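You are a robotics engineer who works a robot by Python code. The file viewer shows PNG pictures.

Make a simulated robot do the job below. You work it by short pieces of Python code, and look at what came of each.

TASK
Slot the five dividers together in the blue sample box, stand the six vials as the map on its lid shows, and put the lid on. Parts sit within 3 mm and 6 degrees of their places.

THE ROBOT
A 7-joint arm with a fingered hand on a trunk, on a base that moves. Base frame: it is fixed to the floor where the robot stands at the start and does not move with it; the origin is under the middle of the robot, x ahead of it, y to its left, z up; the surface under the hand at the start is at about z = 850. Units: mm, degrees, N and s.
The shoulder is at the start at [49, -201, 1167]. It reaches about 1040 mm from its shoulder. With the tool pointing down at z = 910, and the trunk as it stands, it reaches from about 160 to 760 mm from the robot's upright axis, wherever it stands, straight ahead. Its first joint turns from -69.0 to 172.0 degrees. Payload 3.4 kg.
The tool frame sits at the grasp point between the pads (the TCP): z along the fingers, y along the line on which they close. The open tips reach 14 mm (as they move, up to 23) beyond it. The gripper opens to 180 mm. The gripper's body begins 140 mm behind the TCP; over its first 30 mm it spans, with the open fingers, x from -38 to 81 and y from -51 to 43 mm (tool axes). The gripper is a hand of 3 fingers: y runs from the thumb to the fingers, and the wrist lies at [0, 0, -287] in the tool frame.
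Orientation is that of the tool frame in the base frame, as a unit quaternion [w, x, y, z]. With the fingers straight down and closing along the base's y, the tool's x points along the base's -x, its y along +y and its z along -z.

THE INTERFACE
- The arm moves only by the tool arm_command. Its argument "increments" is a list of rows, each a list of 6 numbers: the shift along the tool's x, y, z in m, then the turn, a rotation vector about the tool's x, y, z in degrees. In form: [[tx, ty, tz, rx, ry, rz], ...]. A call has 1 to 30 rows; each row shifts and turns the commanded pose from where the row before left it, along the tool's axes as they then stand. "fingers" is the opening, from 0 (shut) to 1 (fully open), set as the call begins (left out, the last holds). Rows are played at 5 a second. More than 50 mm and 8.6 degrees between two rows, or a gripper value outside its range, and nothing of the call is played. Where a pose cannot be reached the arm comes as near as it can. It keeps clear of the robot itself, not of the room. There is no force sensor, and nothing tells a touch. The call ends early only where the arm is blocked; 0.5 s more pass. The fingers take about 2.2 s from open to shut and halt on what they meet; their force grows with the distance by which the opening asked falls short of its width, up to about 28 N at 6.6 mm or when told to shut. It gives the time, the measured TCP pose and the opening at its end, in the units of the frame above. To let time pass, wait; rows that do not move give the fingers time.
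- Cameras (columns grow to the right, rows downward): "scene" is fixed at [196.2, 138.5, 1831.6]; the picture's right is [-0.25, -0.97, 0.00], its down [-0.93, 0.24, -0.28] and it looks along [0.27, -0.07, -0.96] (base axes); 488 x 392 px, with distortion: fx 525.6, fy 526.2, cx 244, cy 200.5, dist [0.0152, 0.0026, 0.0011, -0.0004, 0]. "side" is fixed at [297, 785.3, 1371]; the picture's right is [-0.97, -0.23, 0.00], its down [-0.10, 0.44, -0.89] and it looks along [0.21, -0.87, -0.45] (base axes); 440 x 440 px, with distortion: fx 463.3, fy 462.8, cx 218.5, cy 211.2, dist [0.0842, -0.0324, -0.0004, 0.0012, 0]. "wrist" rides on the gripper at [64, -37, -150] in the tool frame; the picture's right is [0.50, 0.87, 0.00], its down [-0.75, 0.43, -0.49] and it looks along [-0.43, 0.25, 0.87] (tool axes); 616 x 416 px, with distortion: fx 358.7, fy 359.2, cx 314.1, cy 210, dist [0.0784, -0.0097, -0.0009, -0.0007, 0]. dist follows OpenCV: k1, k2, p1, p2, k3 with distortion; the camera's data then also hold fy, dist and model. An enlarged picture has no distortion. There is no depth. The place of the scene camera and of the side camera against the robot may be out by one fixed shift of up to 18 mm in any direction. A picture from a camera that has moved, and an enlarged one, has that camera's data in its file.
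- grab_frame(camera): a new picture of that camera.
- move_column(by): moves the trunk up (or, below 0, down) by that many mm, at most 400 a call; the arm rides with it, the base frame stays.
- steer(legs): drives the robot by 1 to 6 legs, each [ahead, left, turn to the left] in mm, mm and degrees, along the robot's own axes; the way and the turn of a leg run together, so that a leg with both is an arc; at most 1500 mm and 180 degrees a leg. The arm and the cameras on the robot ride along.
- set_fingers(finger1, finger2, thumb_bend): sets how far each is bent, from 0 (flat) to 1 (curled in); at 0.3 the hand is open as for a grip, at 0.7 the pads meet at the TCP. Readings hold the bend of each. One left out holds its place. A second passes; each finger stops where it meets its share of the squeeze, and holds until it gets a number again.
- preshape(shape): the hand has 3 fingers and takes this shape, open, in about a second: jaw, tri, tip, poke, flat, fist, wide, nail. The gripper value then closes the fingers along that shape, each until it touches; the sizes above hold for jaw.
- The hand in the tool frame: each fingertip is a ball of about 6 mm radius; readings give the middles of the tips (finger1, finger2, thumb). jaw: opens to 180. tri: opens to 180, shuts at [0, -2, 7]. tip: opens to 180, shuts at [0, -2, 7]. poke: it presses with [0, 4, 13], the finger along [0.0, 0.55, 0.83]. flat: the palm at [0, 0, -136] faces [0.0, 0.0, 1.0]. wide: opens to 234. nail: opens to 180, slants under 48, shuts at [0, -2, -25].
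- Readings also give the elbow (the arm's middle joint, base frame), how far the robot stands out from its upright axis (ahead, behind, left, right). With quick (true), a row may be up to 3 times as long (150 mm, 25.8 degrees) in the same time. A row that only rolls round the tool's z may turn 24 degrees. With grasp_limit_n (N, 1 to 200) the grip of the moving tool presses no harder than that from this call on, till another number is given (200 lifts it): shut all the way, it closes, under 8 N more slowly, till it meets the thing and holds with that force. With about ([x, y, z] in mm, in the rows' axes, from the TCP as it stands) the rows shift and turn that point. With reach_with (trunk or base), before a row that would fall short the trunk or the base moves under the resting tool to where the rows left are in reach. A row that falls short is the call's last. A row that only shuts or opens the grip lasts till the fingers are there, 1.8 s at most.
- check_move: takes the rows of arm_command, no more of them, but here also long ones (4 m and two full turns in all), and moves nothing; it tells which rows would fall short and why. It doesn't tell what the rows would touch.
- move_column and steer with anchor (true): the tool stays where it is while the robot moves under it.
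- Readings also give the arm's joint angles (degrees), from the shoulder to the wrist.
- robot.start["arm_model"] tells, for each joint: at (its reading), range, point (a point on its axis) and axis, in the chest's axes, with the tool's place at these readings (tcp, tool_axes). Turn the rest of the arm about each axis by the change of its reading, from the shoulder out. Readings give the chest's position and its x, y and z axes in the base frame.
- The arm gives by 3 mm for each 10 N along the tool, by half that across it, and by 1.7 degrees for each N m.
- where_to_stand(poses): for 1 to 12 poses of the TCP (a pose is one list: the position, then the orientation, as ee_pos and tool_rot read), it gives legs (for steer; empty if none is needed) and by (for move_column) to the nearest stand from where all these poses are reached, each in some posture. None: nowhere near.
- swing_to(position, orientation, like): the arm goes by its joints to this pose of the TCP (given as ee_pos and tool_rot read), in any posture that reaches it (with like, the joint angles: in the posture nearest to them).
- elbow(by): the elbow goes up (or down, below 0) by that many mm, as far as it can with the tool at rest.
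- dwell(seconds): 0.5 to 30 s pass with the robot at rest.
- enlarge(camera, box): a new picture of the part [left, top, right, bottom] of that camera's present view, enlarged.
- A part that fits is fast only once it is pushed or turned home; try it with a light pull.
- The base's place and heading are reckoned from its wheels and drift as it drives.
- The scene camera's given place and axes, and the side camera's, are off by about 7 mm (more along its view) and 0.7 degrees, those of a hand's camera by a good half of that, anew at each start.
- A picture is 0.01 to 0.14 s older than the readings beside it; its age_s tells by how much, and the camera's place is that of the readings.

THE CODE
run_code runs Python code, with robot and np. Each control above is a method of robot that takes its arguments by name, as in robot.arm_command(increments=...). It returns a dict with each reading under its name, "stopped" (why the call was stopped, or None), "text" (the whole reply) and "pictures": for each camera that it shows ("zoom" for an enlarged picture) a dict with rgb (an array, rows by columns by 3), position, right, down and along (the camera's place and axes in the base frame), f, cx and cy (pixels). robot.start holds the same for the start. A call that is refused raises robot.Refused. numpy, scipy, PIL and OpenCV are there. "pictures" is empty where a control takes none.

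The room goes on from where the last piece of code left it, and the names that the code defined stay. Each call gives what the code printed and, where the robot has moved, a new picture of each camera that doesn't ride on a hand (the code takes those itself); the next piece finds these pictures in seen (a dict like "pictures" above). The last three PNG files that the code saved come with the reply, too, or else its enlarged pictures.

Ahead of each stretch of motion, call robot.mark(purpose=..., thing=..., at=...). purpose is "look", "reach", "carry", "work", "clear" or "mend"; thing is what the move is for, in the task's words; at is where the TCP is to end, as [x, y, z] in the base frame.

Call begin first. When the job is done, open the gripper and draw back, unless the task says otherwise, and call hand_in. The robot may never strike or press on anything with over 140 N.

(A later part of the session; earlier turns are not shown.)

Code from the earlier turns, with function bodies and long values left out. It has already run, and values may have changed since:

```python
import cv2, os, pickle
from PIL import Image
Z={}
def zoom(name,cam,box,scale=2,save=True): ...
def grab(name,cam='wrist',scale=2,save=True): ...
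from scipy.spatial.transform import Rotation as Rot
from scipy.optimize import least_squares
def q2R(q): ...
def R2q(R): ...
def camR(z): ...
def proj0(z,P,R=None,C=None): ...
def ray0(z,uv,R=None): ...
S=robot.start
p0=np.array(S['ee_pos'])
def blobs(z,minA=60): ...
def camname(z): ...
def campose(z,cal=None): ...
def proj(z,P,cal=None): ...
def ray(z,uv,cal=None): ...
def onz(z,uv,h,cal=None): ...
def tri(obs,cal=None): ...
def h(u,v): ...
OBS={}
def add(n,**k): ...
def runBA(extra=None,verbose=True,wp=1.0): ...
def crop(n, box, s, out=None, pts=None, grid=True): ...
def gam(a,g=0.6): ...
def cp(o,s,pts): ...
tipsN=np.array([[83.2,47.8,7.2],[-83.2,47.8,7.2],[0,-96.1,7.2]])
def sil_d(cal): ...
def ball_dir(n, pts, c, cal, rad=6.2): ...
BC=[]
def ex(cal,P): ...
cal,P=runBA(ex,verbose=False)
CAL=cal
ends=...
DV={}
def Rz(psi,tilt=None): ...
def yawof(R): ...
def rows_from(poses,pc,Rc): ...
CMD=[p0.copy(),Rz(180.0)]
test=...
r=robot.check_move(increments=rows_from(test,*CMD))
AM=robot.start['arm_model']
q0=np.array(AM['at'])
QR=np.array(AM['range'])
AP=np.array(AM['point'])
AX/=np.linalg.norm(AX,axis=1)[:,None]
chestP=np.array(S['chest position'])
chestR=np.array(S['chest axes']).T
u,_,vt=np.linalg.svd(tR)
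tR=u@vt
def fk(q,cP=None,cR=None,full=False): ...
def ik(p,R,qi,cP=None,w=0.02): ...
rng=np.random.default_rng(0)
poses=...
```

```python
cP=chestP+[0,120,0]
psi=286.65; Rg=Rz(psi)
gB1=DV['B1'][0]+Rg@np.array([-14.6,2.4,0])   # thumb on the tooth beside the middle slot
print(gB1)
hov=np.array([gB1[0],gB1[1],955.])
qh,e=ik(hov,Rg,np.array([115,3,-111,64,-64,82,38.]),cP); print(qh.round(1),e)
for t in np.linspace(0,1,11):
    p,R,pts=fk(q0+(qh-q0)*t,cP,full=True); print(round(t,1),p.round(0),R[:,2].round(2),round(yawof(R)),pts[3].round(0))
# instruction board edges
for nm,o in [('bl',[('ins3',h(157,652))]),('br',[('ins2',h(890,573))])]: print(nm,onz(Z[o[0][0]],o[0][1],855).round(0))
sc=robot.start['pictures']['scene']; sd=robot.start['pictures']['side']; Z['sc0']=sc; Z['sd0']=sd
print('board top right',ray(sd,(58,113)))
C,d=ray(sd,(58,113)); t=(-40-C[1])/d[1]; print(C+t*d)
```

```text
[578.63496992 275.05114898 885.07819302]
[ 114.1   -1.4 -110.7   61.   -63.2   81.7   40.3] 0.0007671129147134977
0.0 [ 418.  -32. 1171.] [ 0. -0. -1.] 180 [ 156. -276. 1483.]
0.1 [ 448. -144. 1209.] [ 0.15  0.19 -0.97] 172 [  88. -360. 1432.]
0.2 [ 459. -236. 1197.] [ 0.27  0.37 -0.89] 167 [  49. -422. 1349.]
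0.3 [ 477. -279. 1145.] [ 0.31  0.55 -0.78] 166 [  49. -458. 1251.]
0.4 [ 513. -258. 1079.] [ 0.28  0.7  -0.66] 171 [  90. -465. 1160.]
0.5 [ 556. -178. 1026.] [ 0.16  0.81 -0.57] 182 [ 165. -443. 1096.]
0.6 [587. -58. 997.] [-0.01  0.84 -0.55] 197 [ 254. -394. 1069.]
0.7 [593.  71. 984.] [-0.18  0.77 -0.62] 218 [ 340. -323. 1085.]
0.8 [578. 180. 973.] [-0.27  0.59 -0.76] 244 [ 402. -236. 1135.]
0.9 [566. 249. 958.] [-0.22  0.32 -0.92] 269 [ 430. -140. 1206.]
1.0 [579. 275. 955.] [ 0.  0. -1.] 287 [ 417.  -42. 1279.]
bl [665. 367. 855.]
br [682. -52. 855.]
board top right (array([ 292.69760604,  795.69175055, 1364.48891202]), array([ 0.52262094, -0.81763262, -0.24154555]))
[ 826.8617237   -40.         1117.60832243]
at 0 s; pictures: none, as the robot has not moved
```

```python
mid=np.array([540,150,1080.]); Rm=Rz(270)
qm,e=ik(mid,Rm,np.array([120,10,-111,75,-60,85,50.]),cP); print(qm.round(1),e)
for t in np.linspace(0,1,11):
    p,R,pts=fk(q0+(qm-q0)*t,cP,full=True); T=p+tipsN@R.T; print(round(t,1),p.round(0),R[:,2].round(2),round(yawof(R)),T[:,2].min().round(0),T[:,0].max().round(0))
def show(r):
    print({k:r[k] for k in ['stopped','time','ee_pos','tool_rot','grip_width','fingertips','joint angles','robot x, y, heading','chest position'] if k in r})
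robot.mark(purpose='reach',thing='brown divider',at=[578.6,275.1,884.0])
r=robot.steer(legs=[[0,120,0]]); show(r); LAST=r
print(r['text'])
```

```text
[ 127.9   17.2 -109.3   79.   -58.2   88.4   56. ] 0.001397744090054896
0.0 [ 418.  -32. 1171.] [ 0. -0. -1.] 180 1164.0 502.0
0.1 [ 434. -135. 1212.] [ 0.14  0.16 -0.98] 172 1188.0 522.0
0.2 [ 433. -215. 1212.] [ 0.24  0.33 -0.91] 168 1171.0 521.0
0.3 [ 440. -254. 1181.] [ 0.29  0.5  -0.82] 168 1124.0 525.0
0.4 [ 464. -244. 1140.] [ 0.27  0.65 -0.71] 173 1072.0 542.0
0.5 [ 497. -187. 1108.] [ 0.17  0.76 -0.63] 183 1036.0 564.0
0.6 [ 525.  -99. 1094.] [ 0.03  0.79 -0.61] 198 1023.0 575.0
0.7 [ 5.36e+02 -1.00e+00  1.09e+03] [-0.12  0.73 -0.67] 217 1029.0 602.0
0.8 [ 532.   84. 1087.] [-0.19  0.57 -0.8 ] 238 1041.0 613.0
0.9 [ 528.  137. 1079.] [-0.16  0.32 -0.94] 258 1052.0 619.0
1.0 [ 540.  150. 1080.] [-0.  0. -1.] 270 1073.0 636.0
{'stopped': None, 'time': 1.4, 'ee_pos': [418.4, -43.6, 1168.2], 'tool_rot': [-0.001, 0.0, 1.0, 0.005], 'grip_width': 180.1, 'fingertips': [[83.4, 47.0, 7.7], [-83.2, 47.4, 6.8], [-0.3, -96.3, 7.2]], 'joint angles': [-8.3, 146.4, 31.9, 105.5, -35.9, 81.9, 125.3], 'robot x, y, heading': [3.0, 118.1, 0.0], 'chest position': [32.5, 112.6, 1168.5]}
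time: 1.4
ee_pos: [418.4, -43.6, 1168.2]
tool_rot: [-0.001, 0.0, 1.0, 0.005]
grip_width: 180.1
shape: jaw
bend: [0.3, 0.3, 0.3]
fingertips: [[83.4, 47.0, 7.7], [-83.2, 47.4, 6.8], [-0.3, -96.3, 7.2]]
joint angles: [-8.3, 146.4, 31.9, 105.5, -35.9, 81.9, 125.3]
elbow: [154.8, -280.9, 1481.4]
trunk travel left (down, up): [-275.0, 267.0]
robot x, y, heading: [3.0, 118.1, 0.0]
stands out: [512.0, 259.0, 257.0, 493.0]
chest position: [32.5, 112.6, 1168.5]
chest axes: [[0.9952, 0.0001, -0.0983], [0.0005, 1.0, 0.0059], [0.0983, -0.0059, 0.9951]]
at 1 s; pictures: scene, side
```

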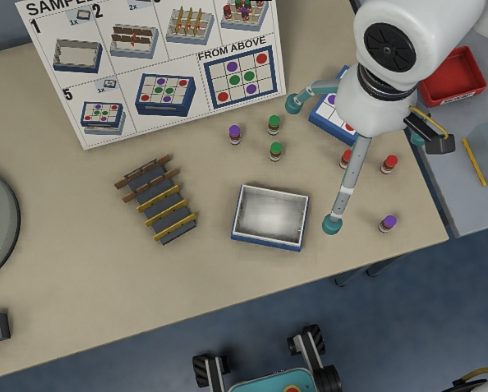

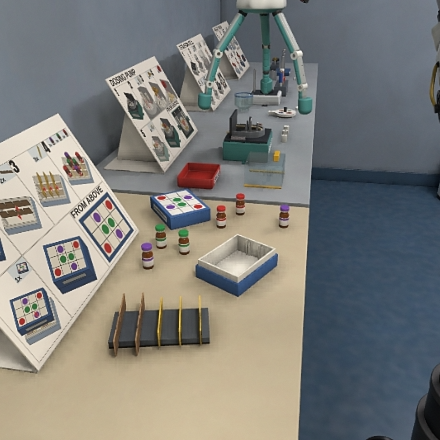

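```python
z=grab('w1'); print(z['position'],z['right'],z['down'],z['along'])
TW=None
Rcam_t=np.array([[0.5,np.sqrt(3)/2,0],[0,0,0],[0,0,0]])
al=np.array([-0.4266,0.2455,0.8705]); print(np.degrees(np.arccos(0.8705)))
Rt=q2R(LAST['tool_rot']); print((np.array(z['position'])-LAST['ee_pos'])@Rt, Rt.T@camR(z))
def autozoom(name,cam,pts,margin=6,save=True,full=None,minw=None):
    z=full if full is not None else (robot.grab_frame(camera=cam)['pictures'][cam])
    uv=proj(z,pts); H,W=z['rgb'].shape[:2]
    lo=uv.min(0)-margin; hi=uv.max(0)+margin; c=(lo+hi)/2; hw=(hi-lo)/2
    hw=np.maximum(hw,[W/12,H/12]) if minw is None else np.maximum(hw,minw)
    b=[max(0,c[0]-hw[0]),max(0,c[1]-hw[1]),min(W,c[0]+hw[0]),min(H,c[1]+hw[1])]
    return zoom(name,cam,[int(round(x)) for x in b],save=save)
autozoom('box_w1','wrist',[P[k] for k in ['A','B','C','D','Cb','Db']],12,full=z)
autozoom('lid_w1','wrist',[P[k] for k in ['Lrf','Lrn','Lpl','Lpr']],18,full=z,save=False)
autozoom('brd_w1','wrist',[P[k] for k in ['r_bl','p_b','r2_tr','g2_r','p2_b','r_tr']],12,full=z,save=False)
autozoom('rack_w1','wrist',[P[k] for k in ['K1','K2','K3','K4']],25,full=z)
```

```text
[ 355.5  -81.1 1317.4] [-0.4987  0.8667  0.0082] [0.755  0.4297 0.4954] [ 0.4259  0.2532 -0.8686]
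29.483205198195133
[  63.19864144  -36.00679282 -149.44143532] [[ 0.49869391 -0.75395925 -0.42760945]
 [ 0.86677689  0.4346299   0.24452949]
 [ 0.00148658 -0.49258735  0.87026174]]
at 1 s; pictures: w1.png, box_w1.png, rack_w1.png
```

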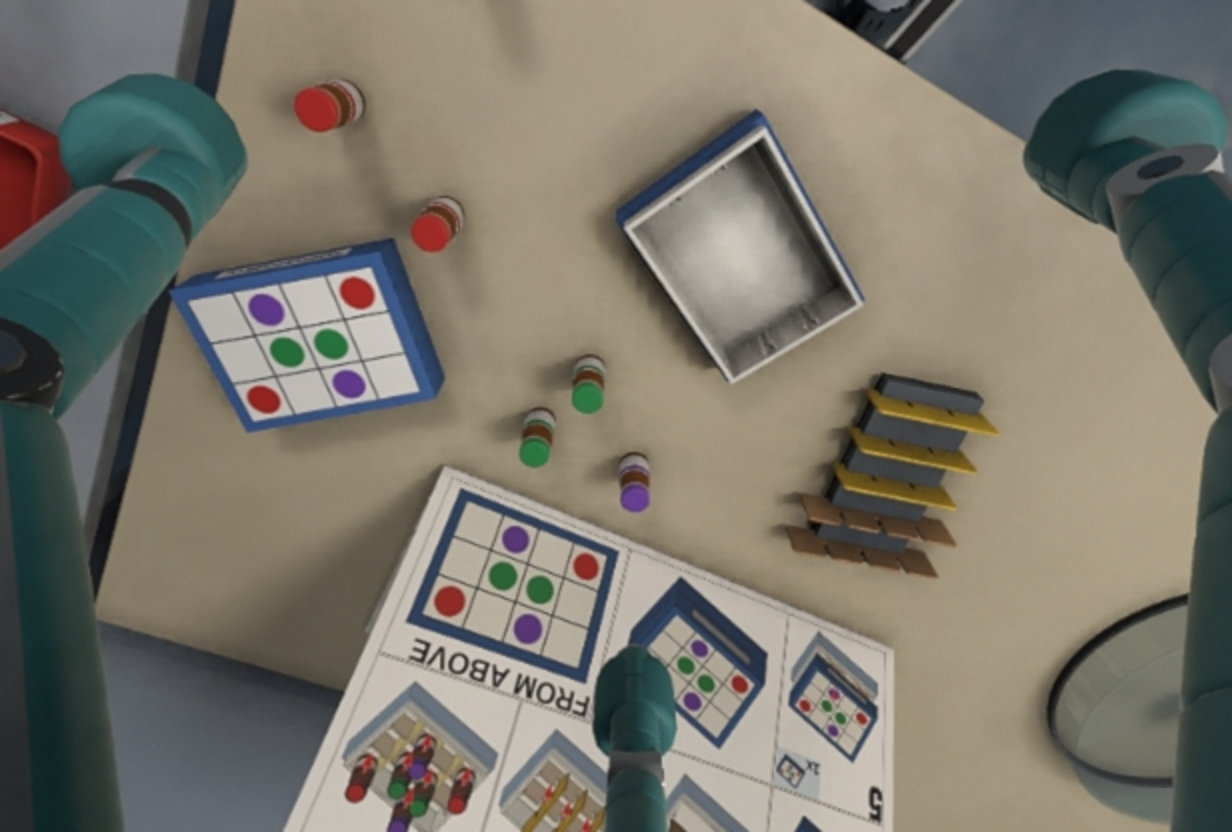

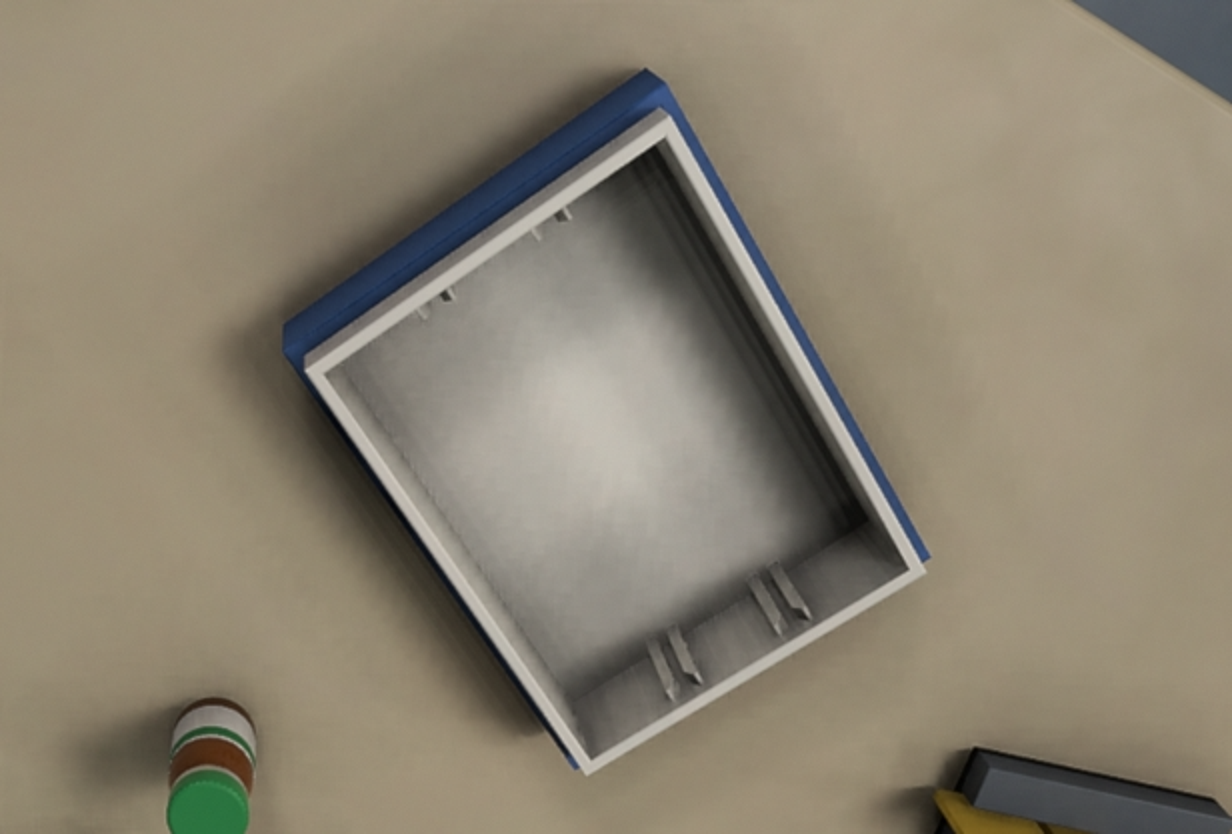

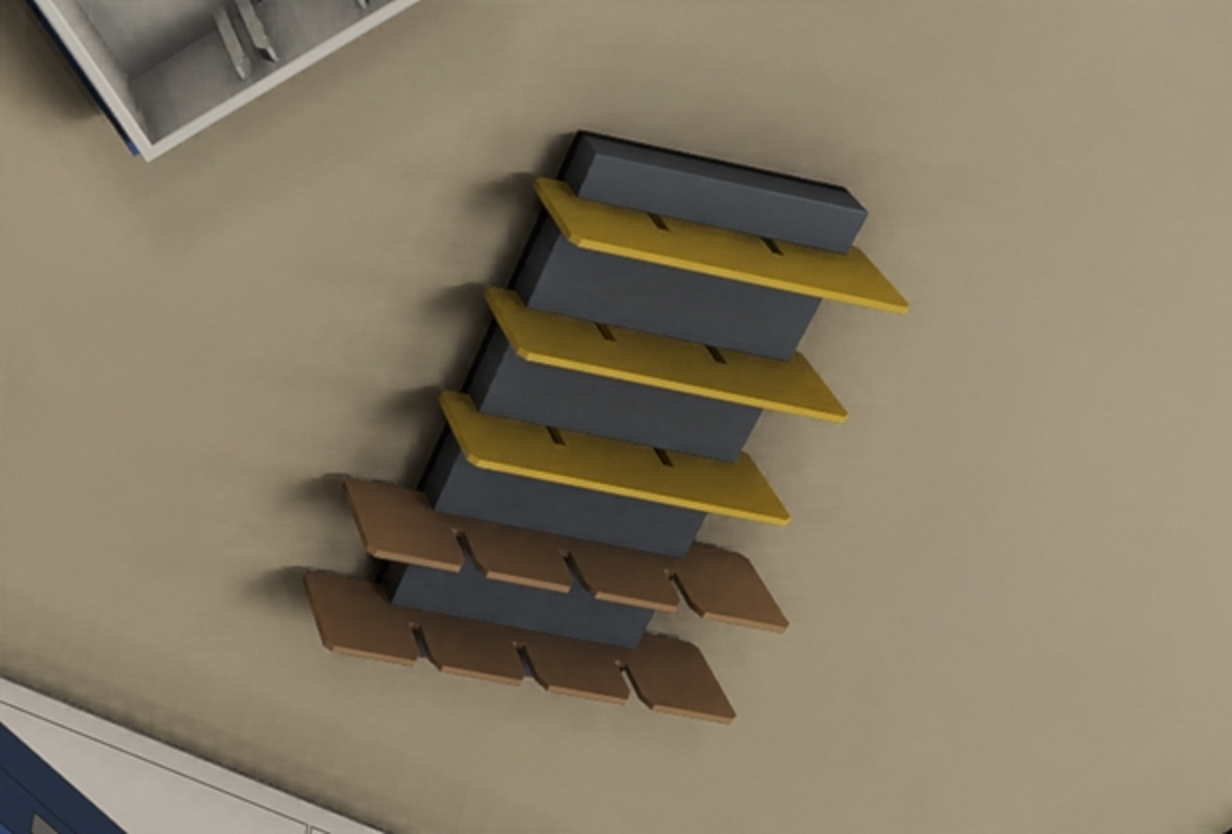

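```python
r=robot.swing_to(position=[540.,150.,1080.],orientation=[float(x) for x in R2q(Rm)],like=[float(x) for x in qm]); show(r); LAST=r
z=grab('w2'); print(z['position'],z['right'],z['down'],z['along'])
```

```text
{'stopped': None, 'time': 10.1, 'ee_pos': [539.5, 149.8, 1080.2], 'tool_rot': [0.0, -0.707, 0.707, 0.001], 'grip_width': 180.1, 'fingertips': [[83.4, 47.0, 7.7], [-83.2, 47.4, 6.8], [-0.3, -96.3, 7.2]], 'joint angles': [127.5, 17.1, -107.6, 78.9, -58.9, 89.4, 56.8], 'robot x, y, heading': [3.0, 118.5, 0.0], 'chest position': [33.4, 116.0, 1166.7]}
[ 577.6   86.1 1230. ] [-0.8659 -0.5002 -0.0012] [-0.4348  0.7516  0.496 ] [-0.2471  0.4301 -0.8683]
at 10 s; pictures: scene, side, w2.png
```

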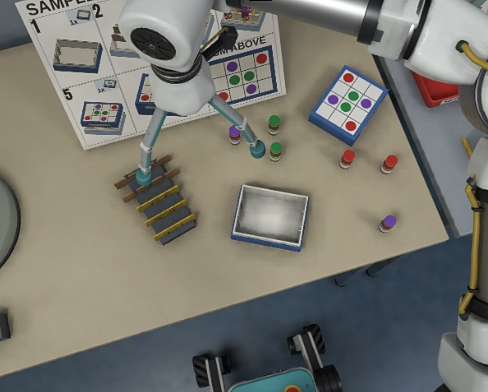

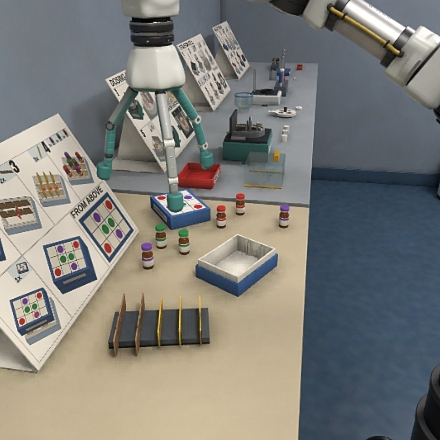

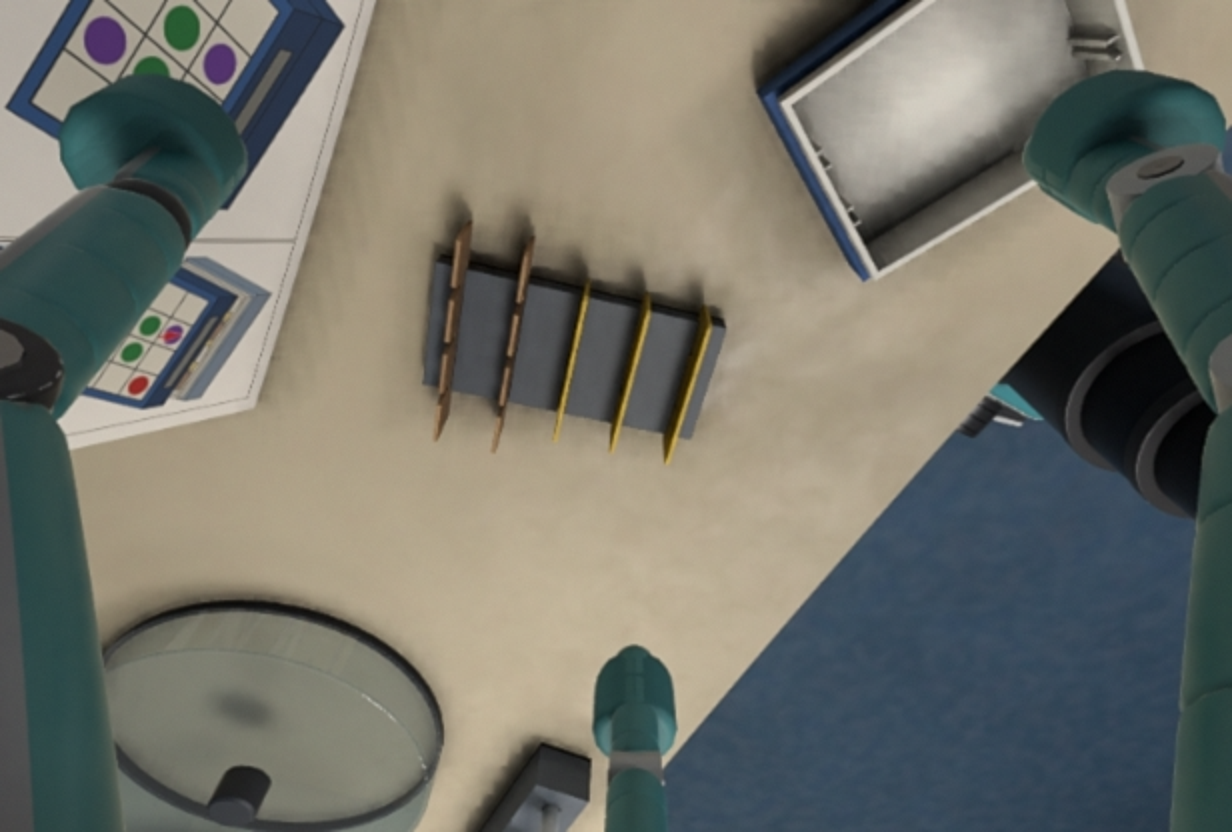

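```python
zoom('rack_w2','wrist',[200,100,380,240])
zoom('box_w2','wrist',[370,15,510,150])
zoom('brd_w2','wrist',[20,0,140,60],save=False)
zoom('brd_w2b','wrist',[30,130,140,210],save=False)
zoom('brd_s5','scene',[70,90,150,150],save=False)
zoom('brd_d5','side',[0,280,80,360],save=False)
zoom('rack_s2','scene',[105,148,215,250],save=False)
for n in ['brd_w2','brd_w2b','brd_s5','brd_d5','ins3','lid_w1','brd_w1']: print(n,blobs(Z[n],100))
zoom('box_d2','side',[215,228,290,290])
```

```text
brd_w2 [('g', [361.44, 99.71], 8335), ('g', [281.76, 202.04], 3253), ('p', [167.77, 139.41], 10007), ('p', [454.91, 188.01], 6849)]
brd_w2b [('r', [302.0, 198.93], 574), ('r', [223.99, 327.08], 1758), ('g', [253.98, 173.61], 1964), ('g', [209.41, 242.11], 1931), ('p', [316.9, 181.97], 584), ('p', [310.78, 210.99], 388)]
brd_s5 [('r', [457.09, 59.84], 1403), ('r', [269.17, 119.12], 697), ('r', [201.36, 184.47], 218), ('r', [105.94, 183.75], 695), ('g', [162.97, 150.29], 682), ('g', [212.08, 152.47], 668), ('p', [170.67, 114.52], 700), ('p', [213.99, 186.66], 223), ('p', [194.24, 192.73], 145)]
brd_d5 [('r', [212.67, 85.47], 727), ('r', [196.35, 187.62], 251), ('r', [121.23, 226.35], 882), ('g', [187.66, 145.31], 746), ('g', [148.85, 162.07], 790), ('p', [136.18, 116.54], 783), ('p', [207.59, 185.13], 234), ('p', [195.58, 200.6], 170)]
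ins3 [('r', [399.09, 107.23], 393), ('r', [275.9, 155.92], 391), ('r', [175.62, 187.51], 192), ('r', [88.65, 221.92], 192), ('g', [319.58, 130.55], 379), ('g', [355.17, 132.71], 375), ('g', [119.03, 204.12], 185), ('g', [145.38, 205.25], 183), ('p', [327.59, 102.72], 397), ('p', [347.09, 159.65], 365), ('p', [123.14, 185.05], 189)]
lid_w1 [('r', [410.45, 86.97], 4662), ('r', [196.98, 336.24], 3688), ('g', [349.62, 206.6], 4154), ('g', [249.91, 225.98], 4086), ('p', [204.06, 128.2], 4514), ('p', [390.03, 299.7], 3820)]
brd_w1 [('r', [329.22, 139.3], 2305), ('r', [49.1, 208.52], 3108), ('g', [157.63, 157.78], 2659), ('g', [234.04, 186.43], 2546), ('g', [535.2, 340.99], 966), ('g', [577.14, 377.73], 960), ('p', [430.8, 11.23], 1312), ('p', [183.28, 82.5], 2428), ('p', [209.49, 266.26], 2802), ('p', [563.64, 306.75], 905), ('p', [547.25, 407.51], 599)]
at 10 s; pictures: rack_w2.png, box_w2.png, box_d2.png
```

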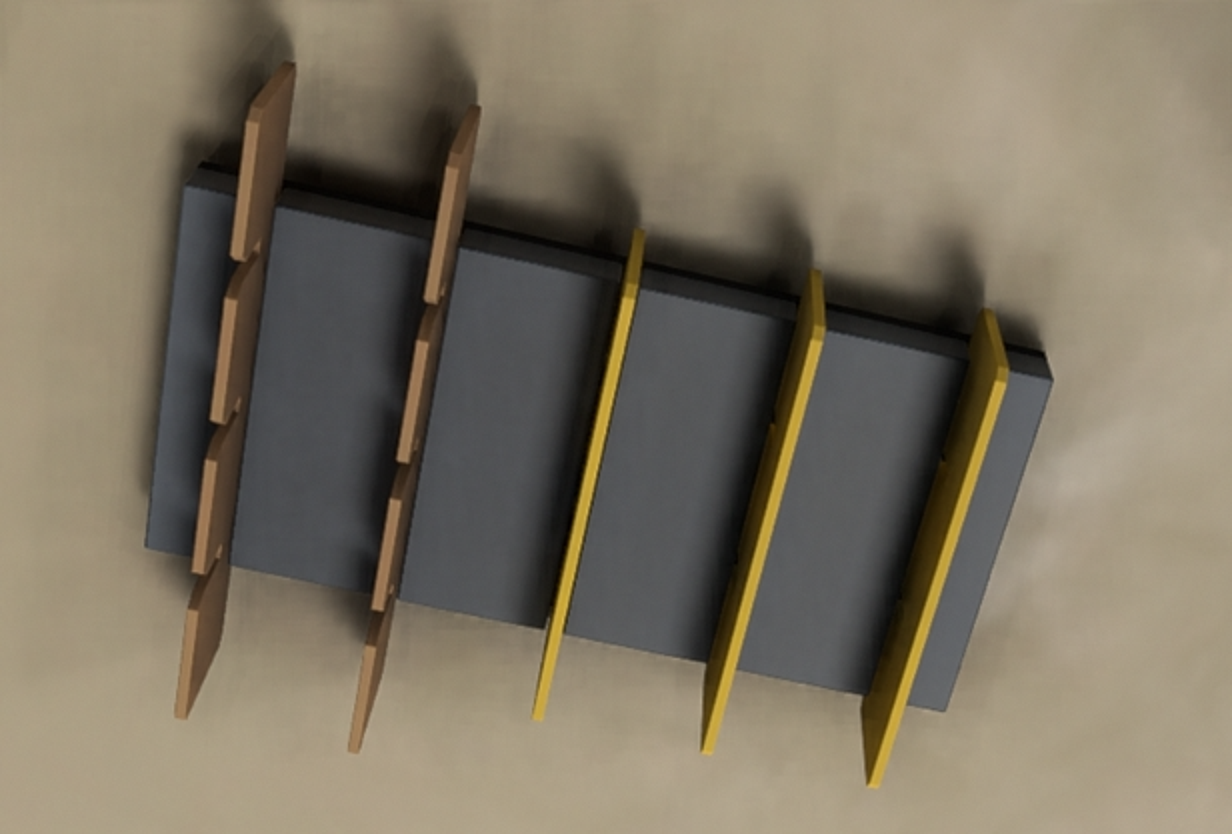

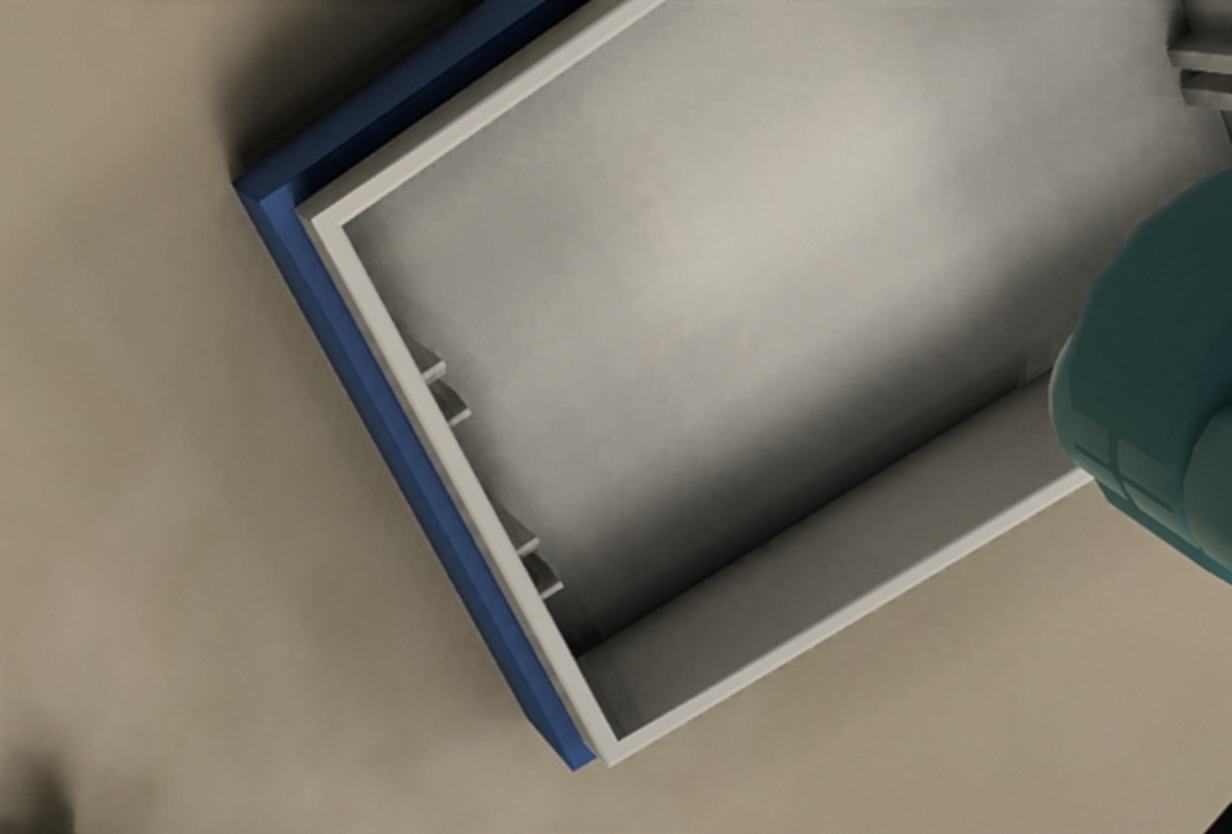

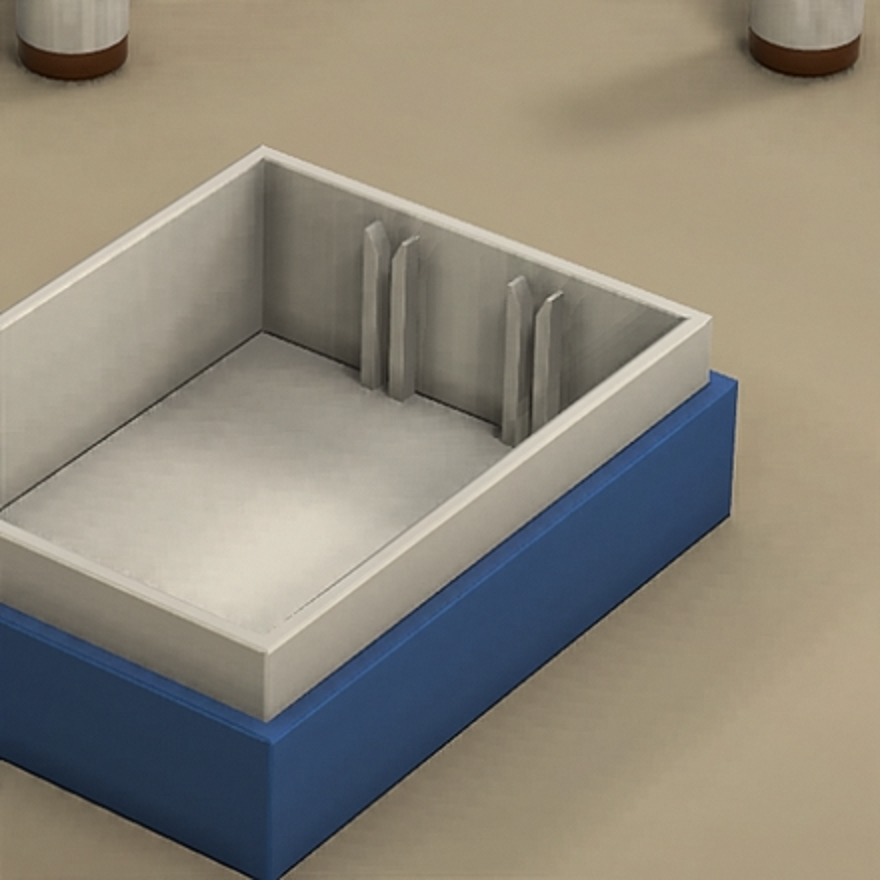

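```python
t_=np.radians(29.48); al=np.array([-np.sin(t_)*np.sqrt(3)/2,np.sin(t_)/2,np.cos(t_)]); ri=np.array([0.5,np.sqrt(3)/2,0])
RTC=np.array([ri,np.cross(al,ri),al]).T; PTC=np.array([64.1,-37,-150.])
def vkey(z): return tuple(np.round(np.r_[z['position'],z['along']],4))
VIEW={}
def toolpose(z,cal=None):
    cal=CAL if cal is None else cal
    if '_Rt' not in z: z['_Rt']=camR(z)@RTC.T; z['_k']=vkey(z)
    Rt=z['_Rt']; pt=np.array(z['position'],float)-Rt@PTC
    v=cal.get(z['_k'])
    if v is not None: pt=pt+v[:3]; Rt=Rot.from_rotvec(np.radians(v[3:])).as_matrix()@Rt
    return pt,Rt
def campose(z,cal=None):
    cal=CAL if cal is None else cal
    if '_n' not in z: z['_n']=camname(z); z['_R']=camR(z)
    c=cal[z['_n']]
    if z['_n']=='wrist':
        pt,Rt=toolpose(z,cal); R=Rt@RTC; C=pt+Rt@PTC
    else: R=z['_R']; C=np.array(z['position'],float)
    return R@Rot.from_rotvec(np.radians(c[3:])).as_matrix(), C+R@c[:3]
add('lid_w1',Lrn=(410.45,86.97),Lrf=(196.98,336.24),Lgn=(349.62,206.6),Lgf=(249.91,225.98),Lpr=(204.06,128.2),Lpl=(390.03,299.7))
add('brd_w1',r_bl=(329.22,139.3),r_tr=(49.1,208.52),g_r=(157.63,157.78),g_l=(234.04,186.43),p_b=(183.28,82.5),p_t=(209.49,266.26),g2_r=(535.2,340.99),g2_l=(577.14,377.73),p2_b=(563.64,306.75))
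add('box_w1',B=h(304,371),C=h(670,118),D=h(927,571),A=h(586,775),Cb=h(646,68))
add('rack_w1',K4=h(595,153),K3=h(868,212),K4b=h(580,130),K3b=h(847,188))
add('brd_w2',g2_r=(361.44,99.71),p2_t=(167.77,139.41),p2_b=(454.91,188.01))
add('brd_w2b',r3=(223.99,327.08),g3r=(253.98,173.61),g3l=(209.41,242.11))
add('brd_s5',r3=(105.94,183.75),g3r=(212.08,152.47),g3l=(162.97,150.29))
add('brd_d5',r3=(121.23,226.35),g3r=(187.66,145.31),g3l=(148.85,162.07))
add('rack_w2',K2=h(184,184),K1=h(145,546),K4=h(1053,379),K3=h(946,712),K4b=h(1045,351))
add('box_w2',A=h(311,220),D=h(611,767),Ab=h(233,183))
VS={}  # sigma per view
FLAT=[['A','B','C','D'],['Lrf','Lrn','Lgf','Lgn','Lpl','Lpr'],['Ab','Cb','Db','K3b','K4b'],['K1','K2','K3','K4']]
BCt=[('f_w2',tipsN[1],BC[0][2]),('f_w1',tipsN[2],BC[1][2]),('f_w3',tipsN[0],BC[2][2]),('f_d2',tipsN[2],BC[3][2])]
def runBA(verbose=True):
    names=[k for k in OBS if len(OBS[k])>=2]
    byimg={}
    for i,k in enumerate(names):
        for n,uv in OBS[k]: byimg.setdefault(n,[]).append((i,uv))
    vks=sorted({vkey(Z[n]) for n in byimg if camname(Z[n])=='wrist'}); keys=['scene','side','wrist']+vks
    X0=np.array([tri(OBS[k]) for k in names]); nk=6*len(keys)
    x0=np.r_[np.concatenate([CAL.get(k,np.zeros(6)) for k in keys]),X0.ravel()]
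    k0=vkey(Z['w0'])
    def un(x): return dict(zip(keys,x[:nk].reshape(-1,6))),x[nk:].reshape(-1,3)
    idx={k:i for i,k in enumerate(names)}
    def f(x):
        cal,X=un(x); r=[]
        for n,l in byimg.items():
            r.append((proj(Z[n],X[[i for i,_ in l]],cal)-np.array([uv for _,uv in l])).ravel()/0.5)
        for c in ['scene','side']: r+=[cal[c][:3]/12,cal[c][3:]/0.5]
        r+=[cal['wrist'][:3]/3,cal['wrist'][3:]/0.3]
        for k in vks:
            s=np.array([3,3,0.7,0.1,0.1,0.3]) if k==k0 else np.array([0.7,0.7,0.7,0.1,0.1,0.1])
            r.append(cal[k]/s)
        for grp in FLAT:
            zs=X[[idx[k] for k in grp if k in idx],2]; r.append((zs-zs.mean())/0.2)
        pt,Rt=toolpose(Z['w0'],cal)
        for n,c,uv in BCt:
            C,d=ray(Z[n],uv,cal); r.append(np.cross(pt+Rt@c-C,d)/0.5)
        return np.concatenate(r)
    s=least_squares(f,x0,loss='soft_l1',x_scale='jac')
    cal,X=un(s.x); P=dict(zip(names,X))
    print('cost',round(s.cost,1),len(s.fun)-len(s.x))
    for k,v in cal.items(): print(k if isinstance(k,str) else [float(a) for a in k[:3]],v.round(2))
    if verbose:
        for k in names:
            e=[np.round(proj(Z[n],P[k],cal)[0]-uv,1).tolist() for n,uv in OBS[k]]
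            if np.abs(e).max()>0.9 or k[0] in 'ABCDK': print(k,P[k].round(1),e)
    return cal,P
cal,P=runBA(); CAL=dict(cal)
for a,b in ['AB','BC','CD','DA']: print(a,b,np.linalg.norm(P[a]-P[b]),np.degrees(np.arctan2(*(P[a]-P[b])[[1,0]])))
print(toolpose(Z['w2']))
```

```text
cost 25.0 177
scene [-13.29   3.85  10.8    0.43  -0.57   0.15]
side [ 0.66 11.59 -9.48  0.15 -0.12  0.29]
wrist [-1.53 -1.9   4.13  0.24 -0.02  0.13]
[355.0, -192.6, 1318.8] [ 1.13 -0.24  0.29  0.05  0.02  0.01]
[355.5, -81.1, 1317.4] [ 0.02  0.16  0.16 -0.04 -0.02 -0.01]
[577.6, 86.1, 1230.0] [-0.07 -0.22 -0.46 -0.03 -0.02  0.02]
A [505.   85.7 889.7] [[0.3, -0.1], [0.0, 0.2], [-0.4, -0.0], [0.5, 0.5], [0.1, 0.1]]
B [451.5 -26.5 889.6] [[-0.2, 0.1], [-0.4, -0.6], [-0.1, 0.0], [0.3, -0.6]]
C [366.9  14.2 889.6] [[-0.1, -1.0], [-0.1, -0.0], [0.2, 0.1], [0.1, -0.8]]
D [420.1 125.7 889.8] [[0.5, 0.7], [0.7, 0.4], [0.2, 0.5], [-0.4, 0.6], [-0.2, -0.3]]
Cb [362.   12.4 850. ] [[-0.8, -0.1], [-0.4, -0.4], [-0.0, -0.5], [0.1, -0.2]]
Db [418.4 131.2 850.1] [[-0.0, 0.2], [-0.1, -0.1]]
Ab [509.6  87.2 850.1] [[0.2, -0.1], [-0.2, -0.0]]
K1 [588.2 301.6 863.1] [[-0.2, -0.0], [-0.0, -0.3], [0.1, 0.0]]
K2 [608.6 233.1 863.2] [[-0.7, -0.4], [0.1, 0.1], [0.3, -0.1]]
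K3b [438.7 257.3 850.1] [[0.1, 0.4], [-0.1, -0.0], [0.2, 0.4], [-0.4, -0.2]]
K4b [459.3 188.6 850.2] [[-0.3, 0.0], [-0.3, -0.5], [-0.6, 0.0], [-0.0, 0.8]]
K3 [438.8 257.1 863.2] [[0.3, 0.1], [0.1, 0.1], [0.1, 0.1], [-0.2, -0.4]]
K4 [459.2 188.6 863.2] [[-0.2, 0.3], [-0.7, 0.0], [0.3, 0.1], [0.5, 0.1]]
A B 124.28297745622706 64.49437938733818
B C 93.89598516794644 -25.682974622103277
C D 123.55278586680865 -115.52923591727448
D A 93.84569460148143 154.76280116924352
(array([ 540.34051237,  150.64897694, 1079.86937277]), array([[ 4.75994772e-04, -9.99999487e-01, -8.94297458e-04],
       [-9.99991641e-01, -4.79622301e-04,  4.06046295e-03],
       [-4.06088979e-03,  8.92357223e-04, -9.99991356e-01]]))
at 10 s; pictures: none, as the robot has not moved
```

```python
from scipy.ndimage import map_coordinates, gaussian_filter
def chan(z,name):
    k='_c'+name
    if k not in z:
        a=z['rgb'].astype(float)+4; s=a.sum(2); R_,G_,B_=a[...,0],a[...,1],a[...,2]
        z[k]=gaussian_filter({'L':lambda:np.log(s)*60,'blue':lambda:(B_-R_)/s*200,'warm':lambda:(R_-B_)/s*200,
          'brown':lambda:(R_-G_)/s*500,'yel':lambda:((R_+G_)/2-B_)/s*250,'r':lambda:(R_-G_)/s*150,'g':lambda:(G_-R_)/s*200,'p':lambda:(B_-G_)/s*200}[name](),0.6)
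    return z[k]
def teal(z):
    if '_teal' not in z:
        a=z['rgb'].astype(float)+4; s=a.sum(2)
        m=((a[...,1]-a[...,0])/s>0.075)&((a[...,2]-a[...,0])/s>0.06)&((a[...,2]-a[...,1])/s<0.05)
        m=cv2.morphologyEx(m.astype(np.uint8),cv2.MORPH_OPEN,np.ones((3,3),np.uint8))
        z['_teal']=cv2.dilate(m,np.ones((7,7),np.uint8))>0
    return z['_teal']
def inimg(z,uv,m=3):
    H,W=z['rgb'].shape[:2]; return (uv[:,0]>m)&(uv[:,0]<W-1-m)&(uv[:,1]>m)&(uv[:,1]<H-1-m)
# a model gives arrays: points, tangents, inward directions; and for a camera centre the visible ones and their channel
def search(z,Pts,Tan,Inw,chs,wmm,thr=2.0):
    R,C=campose(z); uv=proj(z,Pts); t=proj(z,Pts+0.1*Tan)-uv; tn=np.linalg.norm(t,axis=1); t/=tn[:,None]+1e-9
    n=np.c_[-t[:,1],t[:,0]]; sg=np.sign(((proj(z,Pts+0.1*Inw)-uv)*n).sum(1)); n*=sg[:,None]
    sc=z['f']/np.median((Pts-C)@R[:,2]); w=max(2.0,wmm*sc); ss=np.arange(-w-1,w+1.01,0.25)
    ok=inimg(z,uv); out=np.zeros_like(uv); tm=teal(z)
    for c in set(chs):
        I=np.where(ok&(np.array(chs)==c))[0]
        if not len(I): continue
        im=chan(z,c.lstrip('-')); prof=0
        for a in(-1.5,0,1.5):
            q=uv[I,None,:]+ss[None,:,None]*n[I,None,:]+a*t[I,None,:]
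            prof=prof+map_coordinates(im,[q[...,1],q[...,0]],order=1,mode='nearest')/3
        g=(prof[:,4:]-prof[:,:-4])*(-1 if c[0]=='-' else 1); s2=ss[2:-2]
        j=(g*np.exp(-0.5*(s2/(w*1.0))**2)).argmax(1); ar=np.arange(len(I))
        good=(g[ar,j]>thr)&(j>1)&(j<len(s2)-2)
        jj=np.clip(j[:,None]+np.arange(-5,6),0,len(s2)-1); gg=np.maximum(g[ar[:,None],jj]-0.5*g[ar,j][:,None],0)+1e-9
        d=(gg*s2[jj]).sum(1)/gg.sum(1); out[I]=uv[I]+d[:,None]*n[I]
        o=np.clip(np.round(out[I]).astype(int),0,[tm.shape[1]-1,tm.shape[0]-1])
        ok[I]=good&~tm[o[:,1],o[:,0]]
    return ok,out,n,sc
def efit(model,par,free,imgs,ws=(2,1,0.6,0.5),prior=None,verbose=True,thr=2.0):
    par=dict(par); p_in=dict(par); prior=prior or {}
    for wmm in ws:
        M=[]
        for nme in imgs:
            z=Z[nme]; C=campose(z)[1]; Pts,Tan,Inw,chs,vis=model(par,C); I=np.where(vis)[0]
            if not len(I): continue
            ok,out,n,sc=search(z,Pts[I],Tan[I],Inw[I],[chs[i] for i in I],wmm,thr); M.append((z,I[ok],out[ok],n[ok],sc,nme))
        def f(x,split=False):
            p=dict(par); p.update(zip(free,x)); Pts=model(p,None)[0]
            r=[((proj(z,Pts[I])-out)*n).sum(1)/sc/0.15 if len(I) else np.zeros(0) for z,I,out,n,sc,_ in M]
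            if split: return r
            return np.concatenate(r+[np.array([(p[k]-p_in[k])/s for k,s in prior.items()])*3])
        s=least_squares(f,[par[k] for k in free],loss='cauchy'); par.update(zip(free,s.x))
    if verbose:
        print({k:round(float(par[k]),2) for k in free},[(m[5],len(r),round(float(np.median(np.abs(r)))*0.15,2) if len(r) else None) for m,r in zip(M,f(s.x,True))])
    par['_M']=M
    return par
def overlay(n,models,out=None,s=2,found=None,box=None):
    z=Z[n]; C=campose(z)[1]; im=Image.fromarray(z['rgb']); a=np.array(im.resize((im.width*s,im.height*s),Image.BICUBIC)); a=gam(a,0.8).copy()
    for model,par in models:
        Pts,Tan,Inw,chs,vis=model(par,C)
        for u,v in proj(z,Pts[vis]):
            if abs(u)<5000 and abs(v)<5000: cv2.circle(a,(int(round((u+.5)*s*4-2)),int(round((v+.5)*s*4-2))),5,(255,0,255),-1,cv2.LINE_AA,2)
    if box: a=a[box[1]:box[3],box[0]:box[2]]
    Image.fromarray(a).save(out or n+'_ov.png')
def seg(a,b,n,e=0.06):
    s=np.linspace(e,1-e,n)[:,None]; a=np.array(a,float); b=np.array(b,float); return a+(b-a)*s, np.tile((b-a)/np.linalg.norm(b-a),(n,1))
def RzW(d): return Rot.from_euler('z',d,degrees=True).as_matrix()
def boxmodel(p,C):
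    R=RzW(p['yaw']); o=np.array([p['x'],p['y'],p.get('dz',0)]); Cl=None if C is None else R.T@(C-o)
    Ps=[];Ts=[];Is=[];ch=[];vi=[]
    def put(a,b,n,inw,c,v,e=0.06):
        q,t=seg(a,b,n,e); Ps.append(q);Ts.append(t);Is.append(np.tile(np.array(inw,float),(n,1)));ch.extend([c]*n);vi.extend([bool(v)]*n)
    sq=[(1,1),(-1,1),(-1,-1),(1,-1)]; nm=[(0,1,0),(-1,0,0),(0,-1,0),(1,0,0)]
    fr=[Cl is not None and (Cl@np.array(nm[i])>(p['Wb'] if i%2==0 else p['Lb'])) for i in range(4)]
    for i in range(4):
        (a,b),(c,d)=sq[i],sq[(i+1)%4]; n=np.array(nm[i],float); N=30 if i%2==0 else 22
        put((a*p['L'],b*p['W'],p['zt']),(c*p['L'],d*p['W'],p['zt']),N,-n,'L',True)
        l,w=p['L']-p['t'],p['W']-p['t']
        put((a*l,b*w,p['zt']),(c*l,d*w,p['zt']),N,n,'L',True)
        put((a*p['Lb'],b*p['Wb'],p['z0']),(c*p['Lb'],d*p['Wb'],p['z0']),N,(0,0,1),'blue',fr[i])
        put((a*p['L'],b*p['W'],p['zb']),(c*p['L'],d*p['W'],p['zb']),N,n,'blue',fr[i])
        dd=0 if Cl is None else ((p['W'] if i%2==0 else p['L'])-Cl@n)/(Cl[2]-p['zt'])*(p['zt']-p['zb'])
        put((a*p['Lb'],b*p['Wb'],p['zb']),(c*p['Lb'],d*p['Wb'],p['zb']),N,-n,'blue',(not fr[i]) and dd<p['Lb']-p['L']-1.0,0.15)
        put((a*p['Lb'],b*p['Wb'],p['z0']),(a*p['Lb'],b*p['Wb'],p['zb']),6,(-a,-b,0),'blue',fr[i]!=fr[i-1],0.15)
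    return np.vstack(Ps)@R.T+o,np.vstack(Ts)@R.T,np.vstack(Is)@R.T,ch,np.array(vi)
c=(P['A']+P['B']+P['C']+P['D'])/4
BOX=dict(x=c[0],y=c[1],yaw=64.45,L=62,W=46.9,t=2.5,zt=889.7,Lb=65.3,Wb=50.2,z0=850.1,zb=877.)
BOX=efit(boxmodel,BOX,['x','y','yaw','L','W','t','zt','Lb','Wb','z0','zb'],['box_s','box_d','box_d2','box_w0','box_w1','box_w2'],ws=(1.5,1,0.6,0.5))
overlay('box_d',[(boxmodel,BOX)]); overlay('box_w1',[(boxmodel,BOX)])
```

```text
{'x': 435.92, 'y': 49.8, 'yaw': 64.52, 'L': 62.2, 'W': 47.17, 't': 3.17, 'zt': 889.37, 'Lb': 65.66, 'Wb': 50.58, 'z0': 849.94, 'zb': 876.83} [('box_s', 324, 0.1), ('box_d', 321, 0.07), ('box_d2', 246, 0.08), ('box_w0', 324, 0.07), ('box_w1', 324, 0.1), ('box_w2', 172, 0.06)]
at 10 s; pictures: box_d_ov.png, box_w1_ov.png
```

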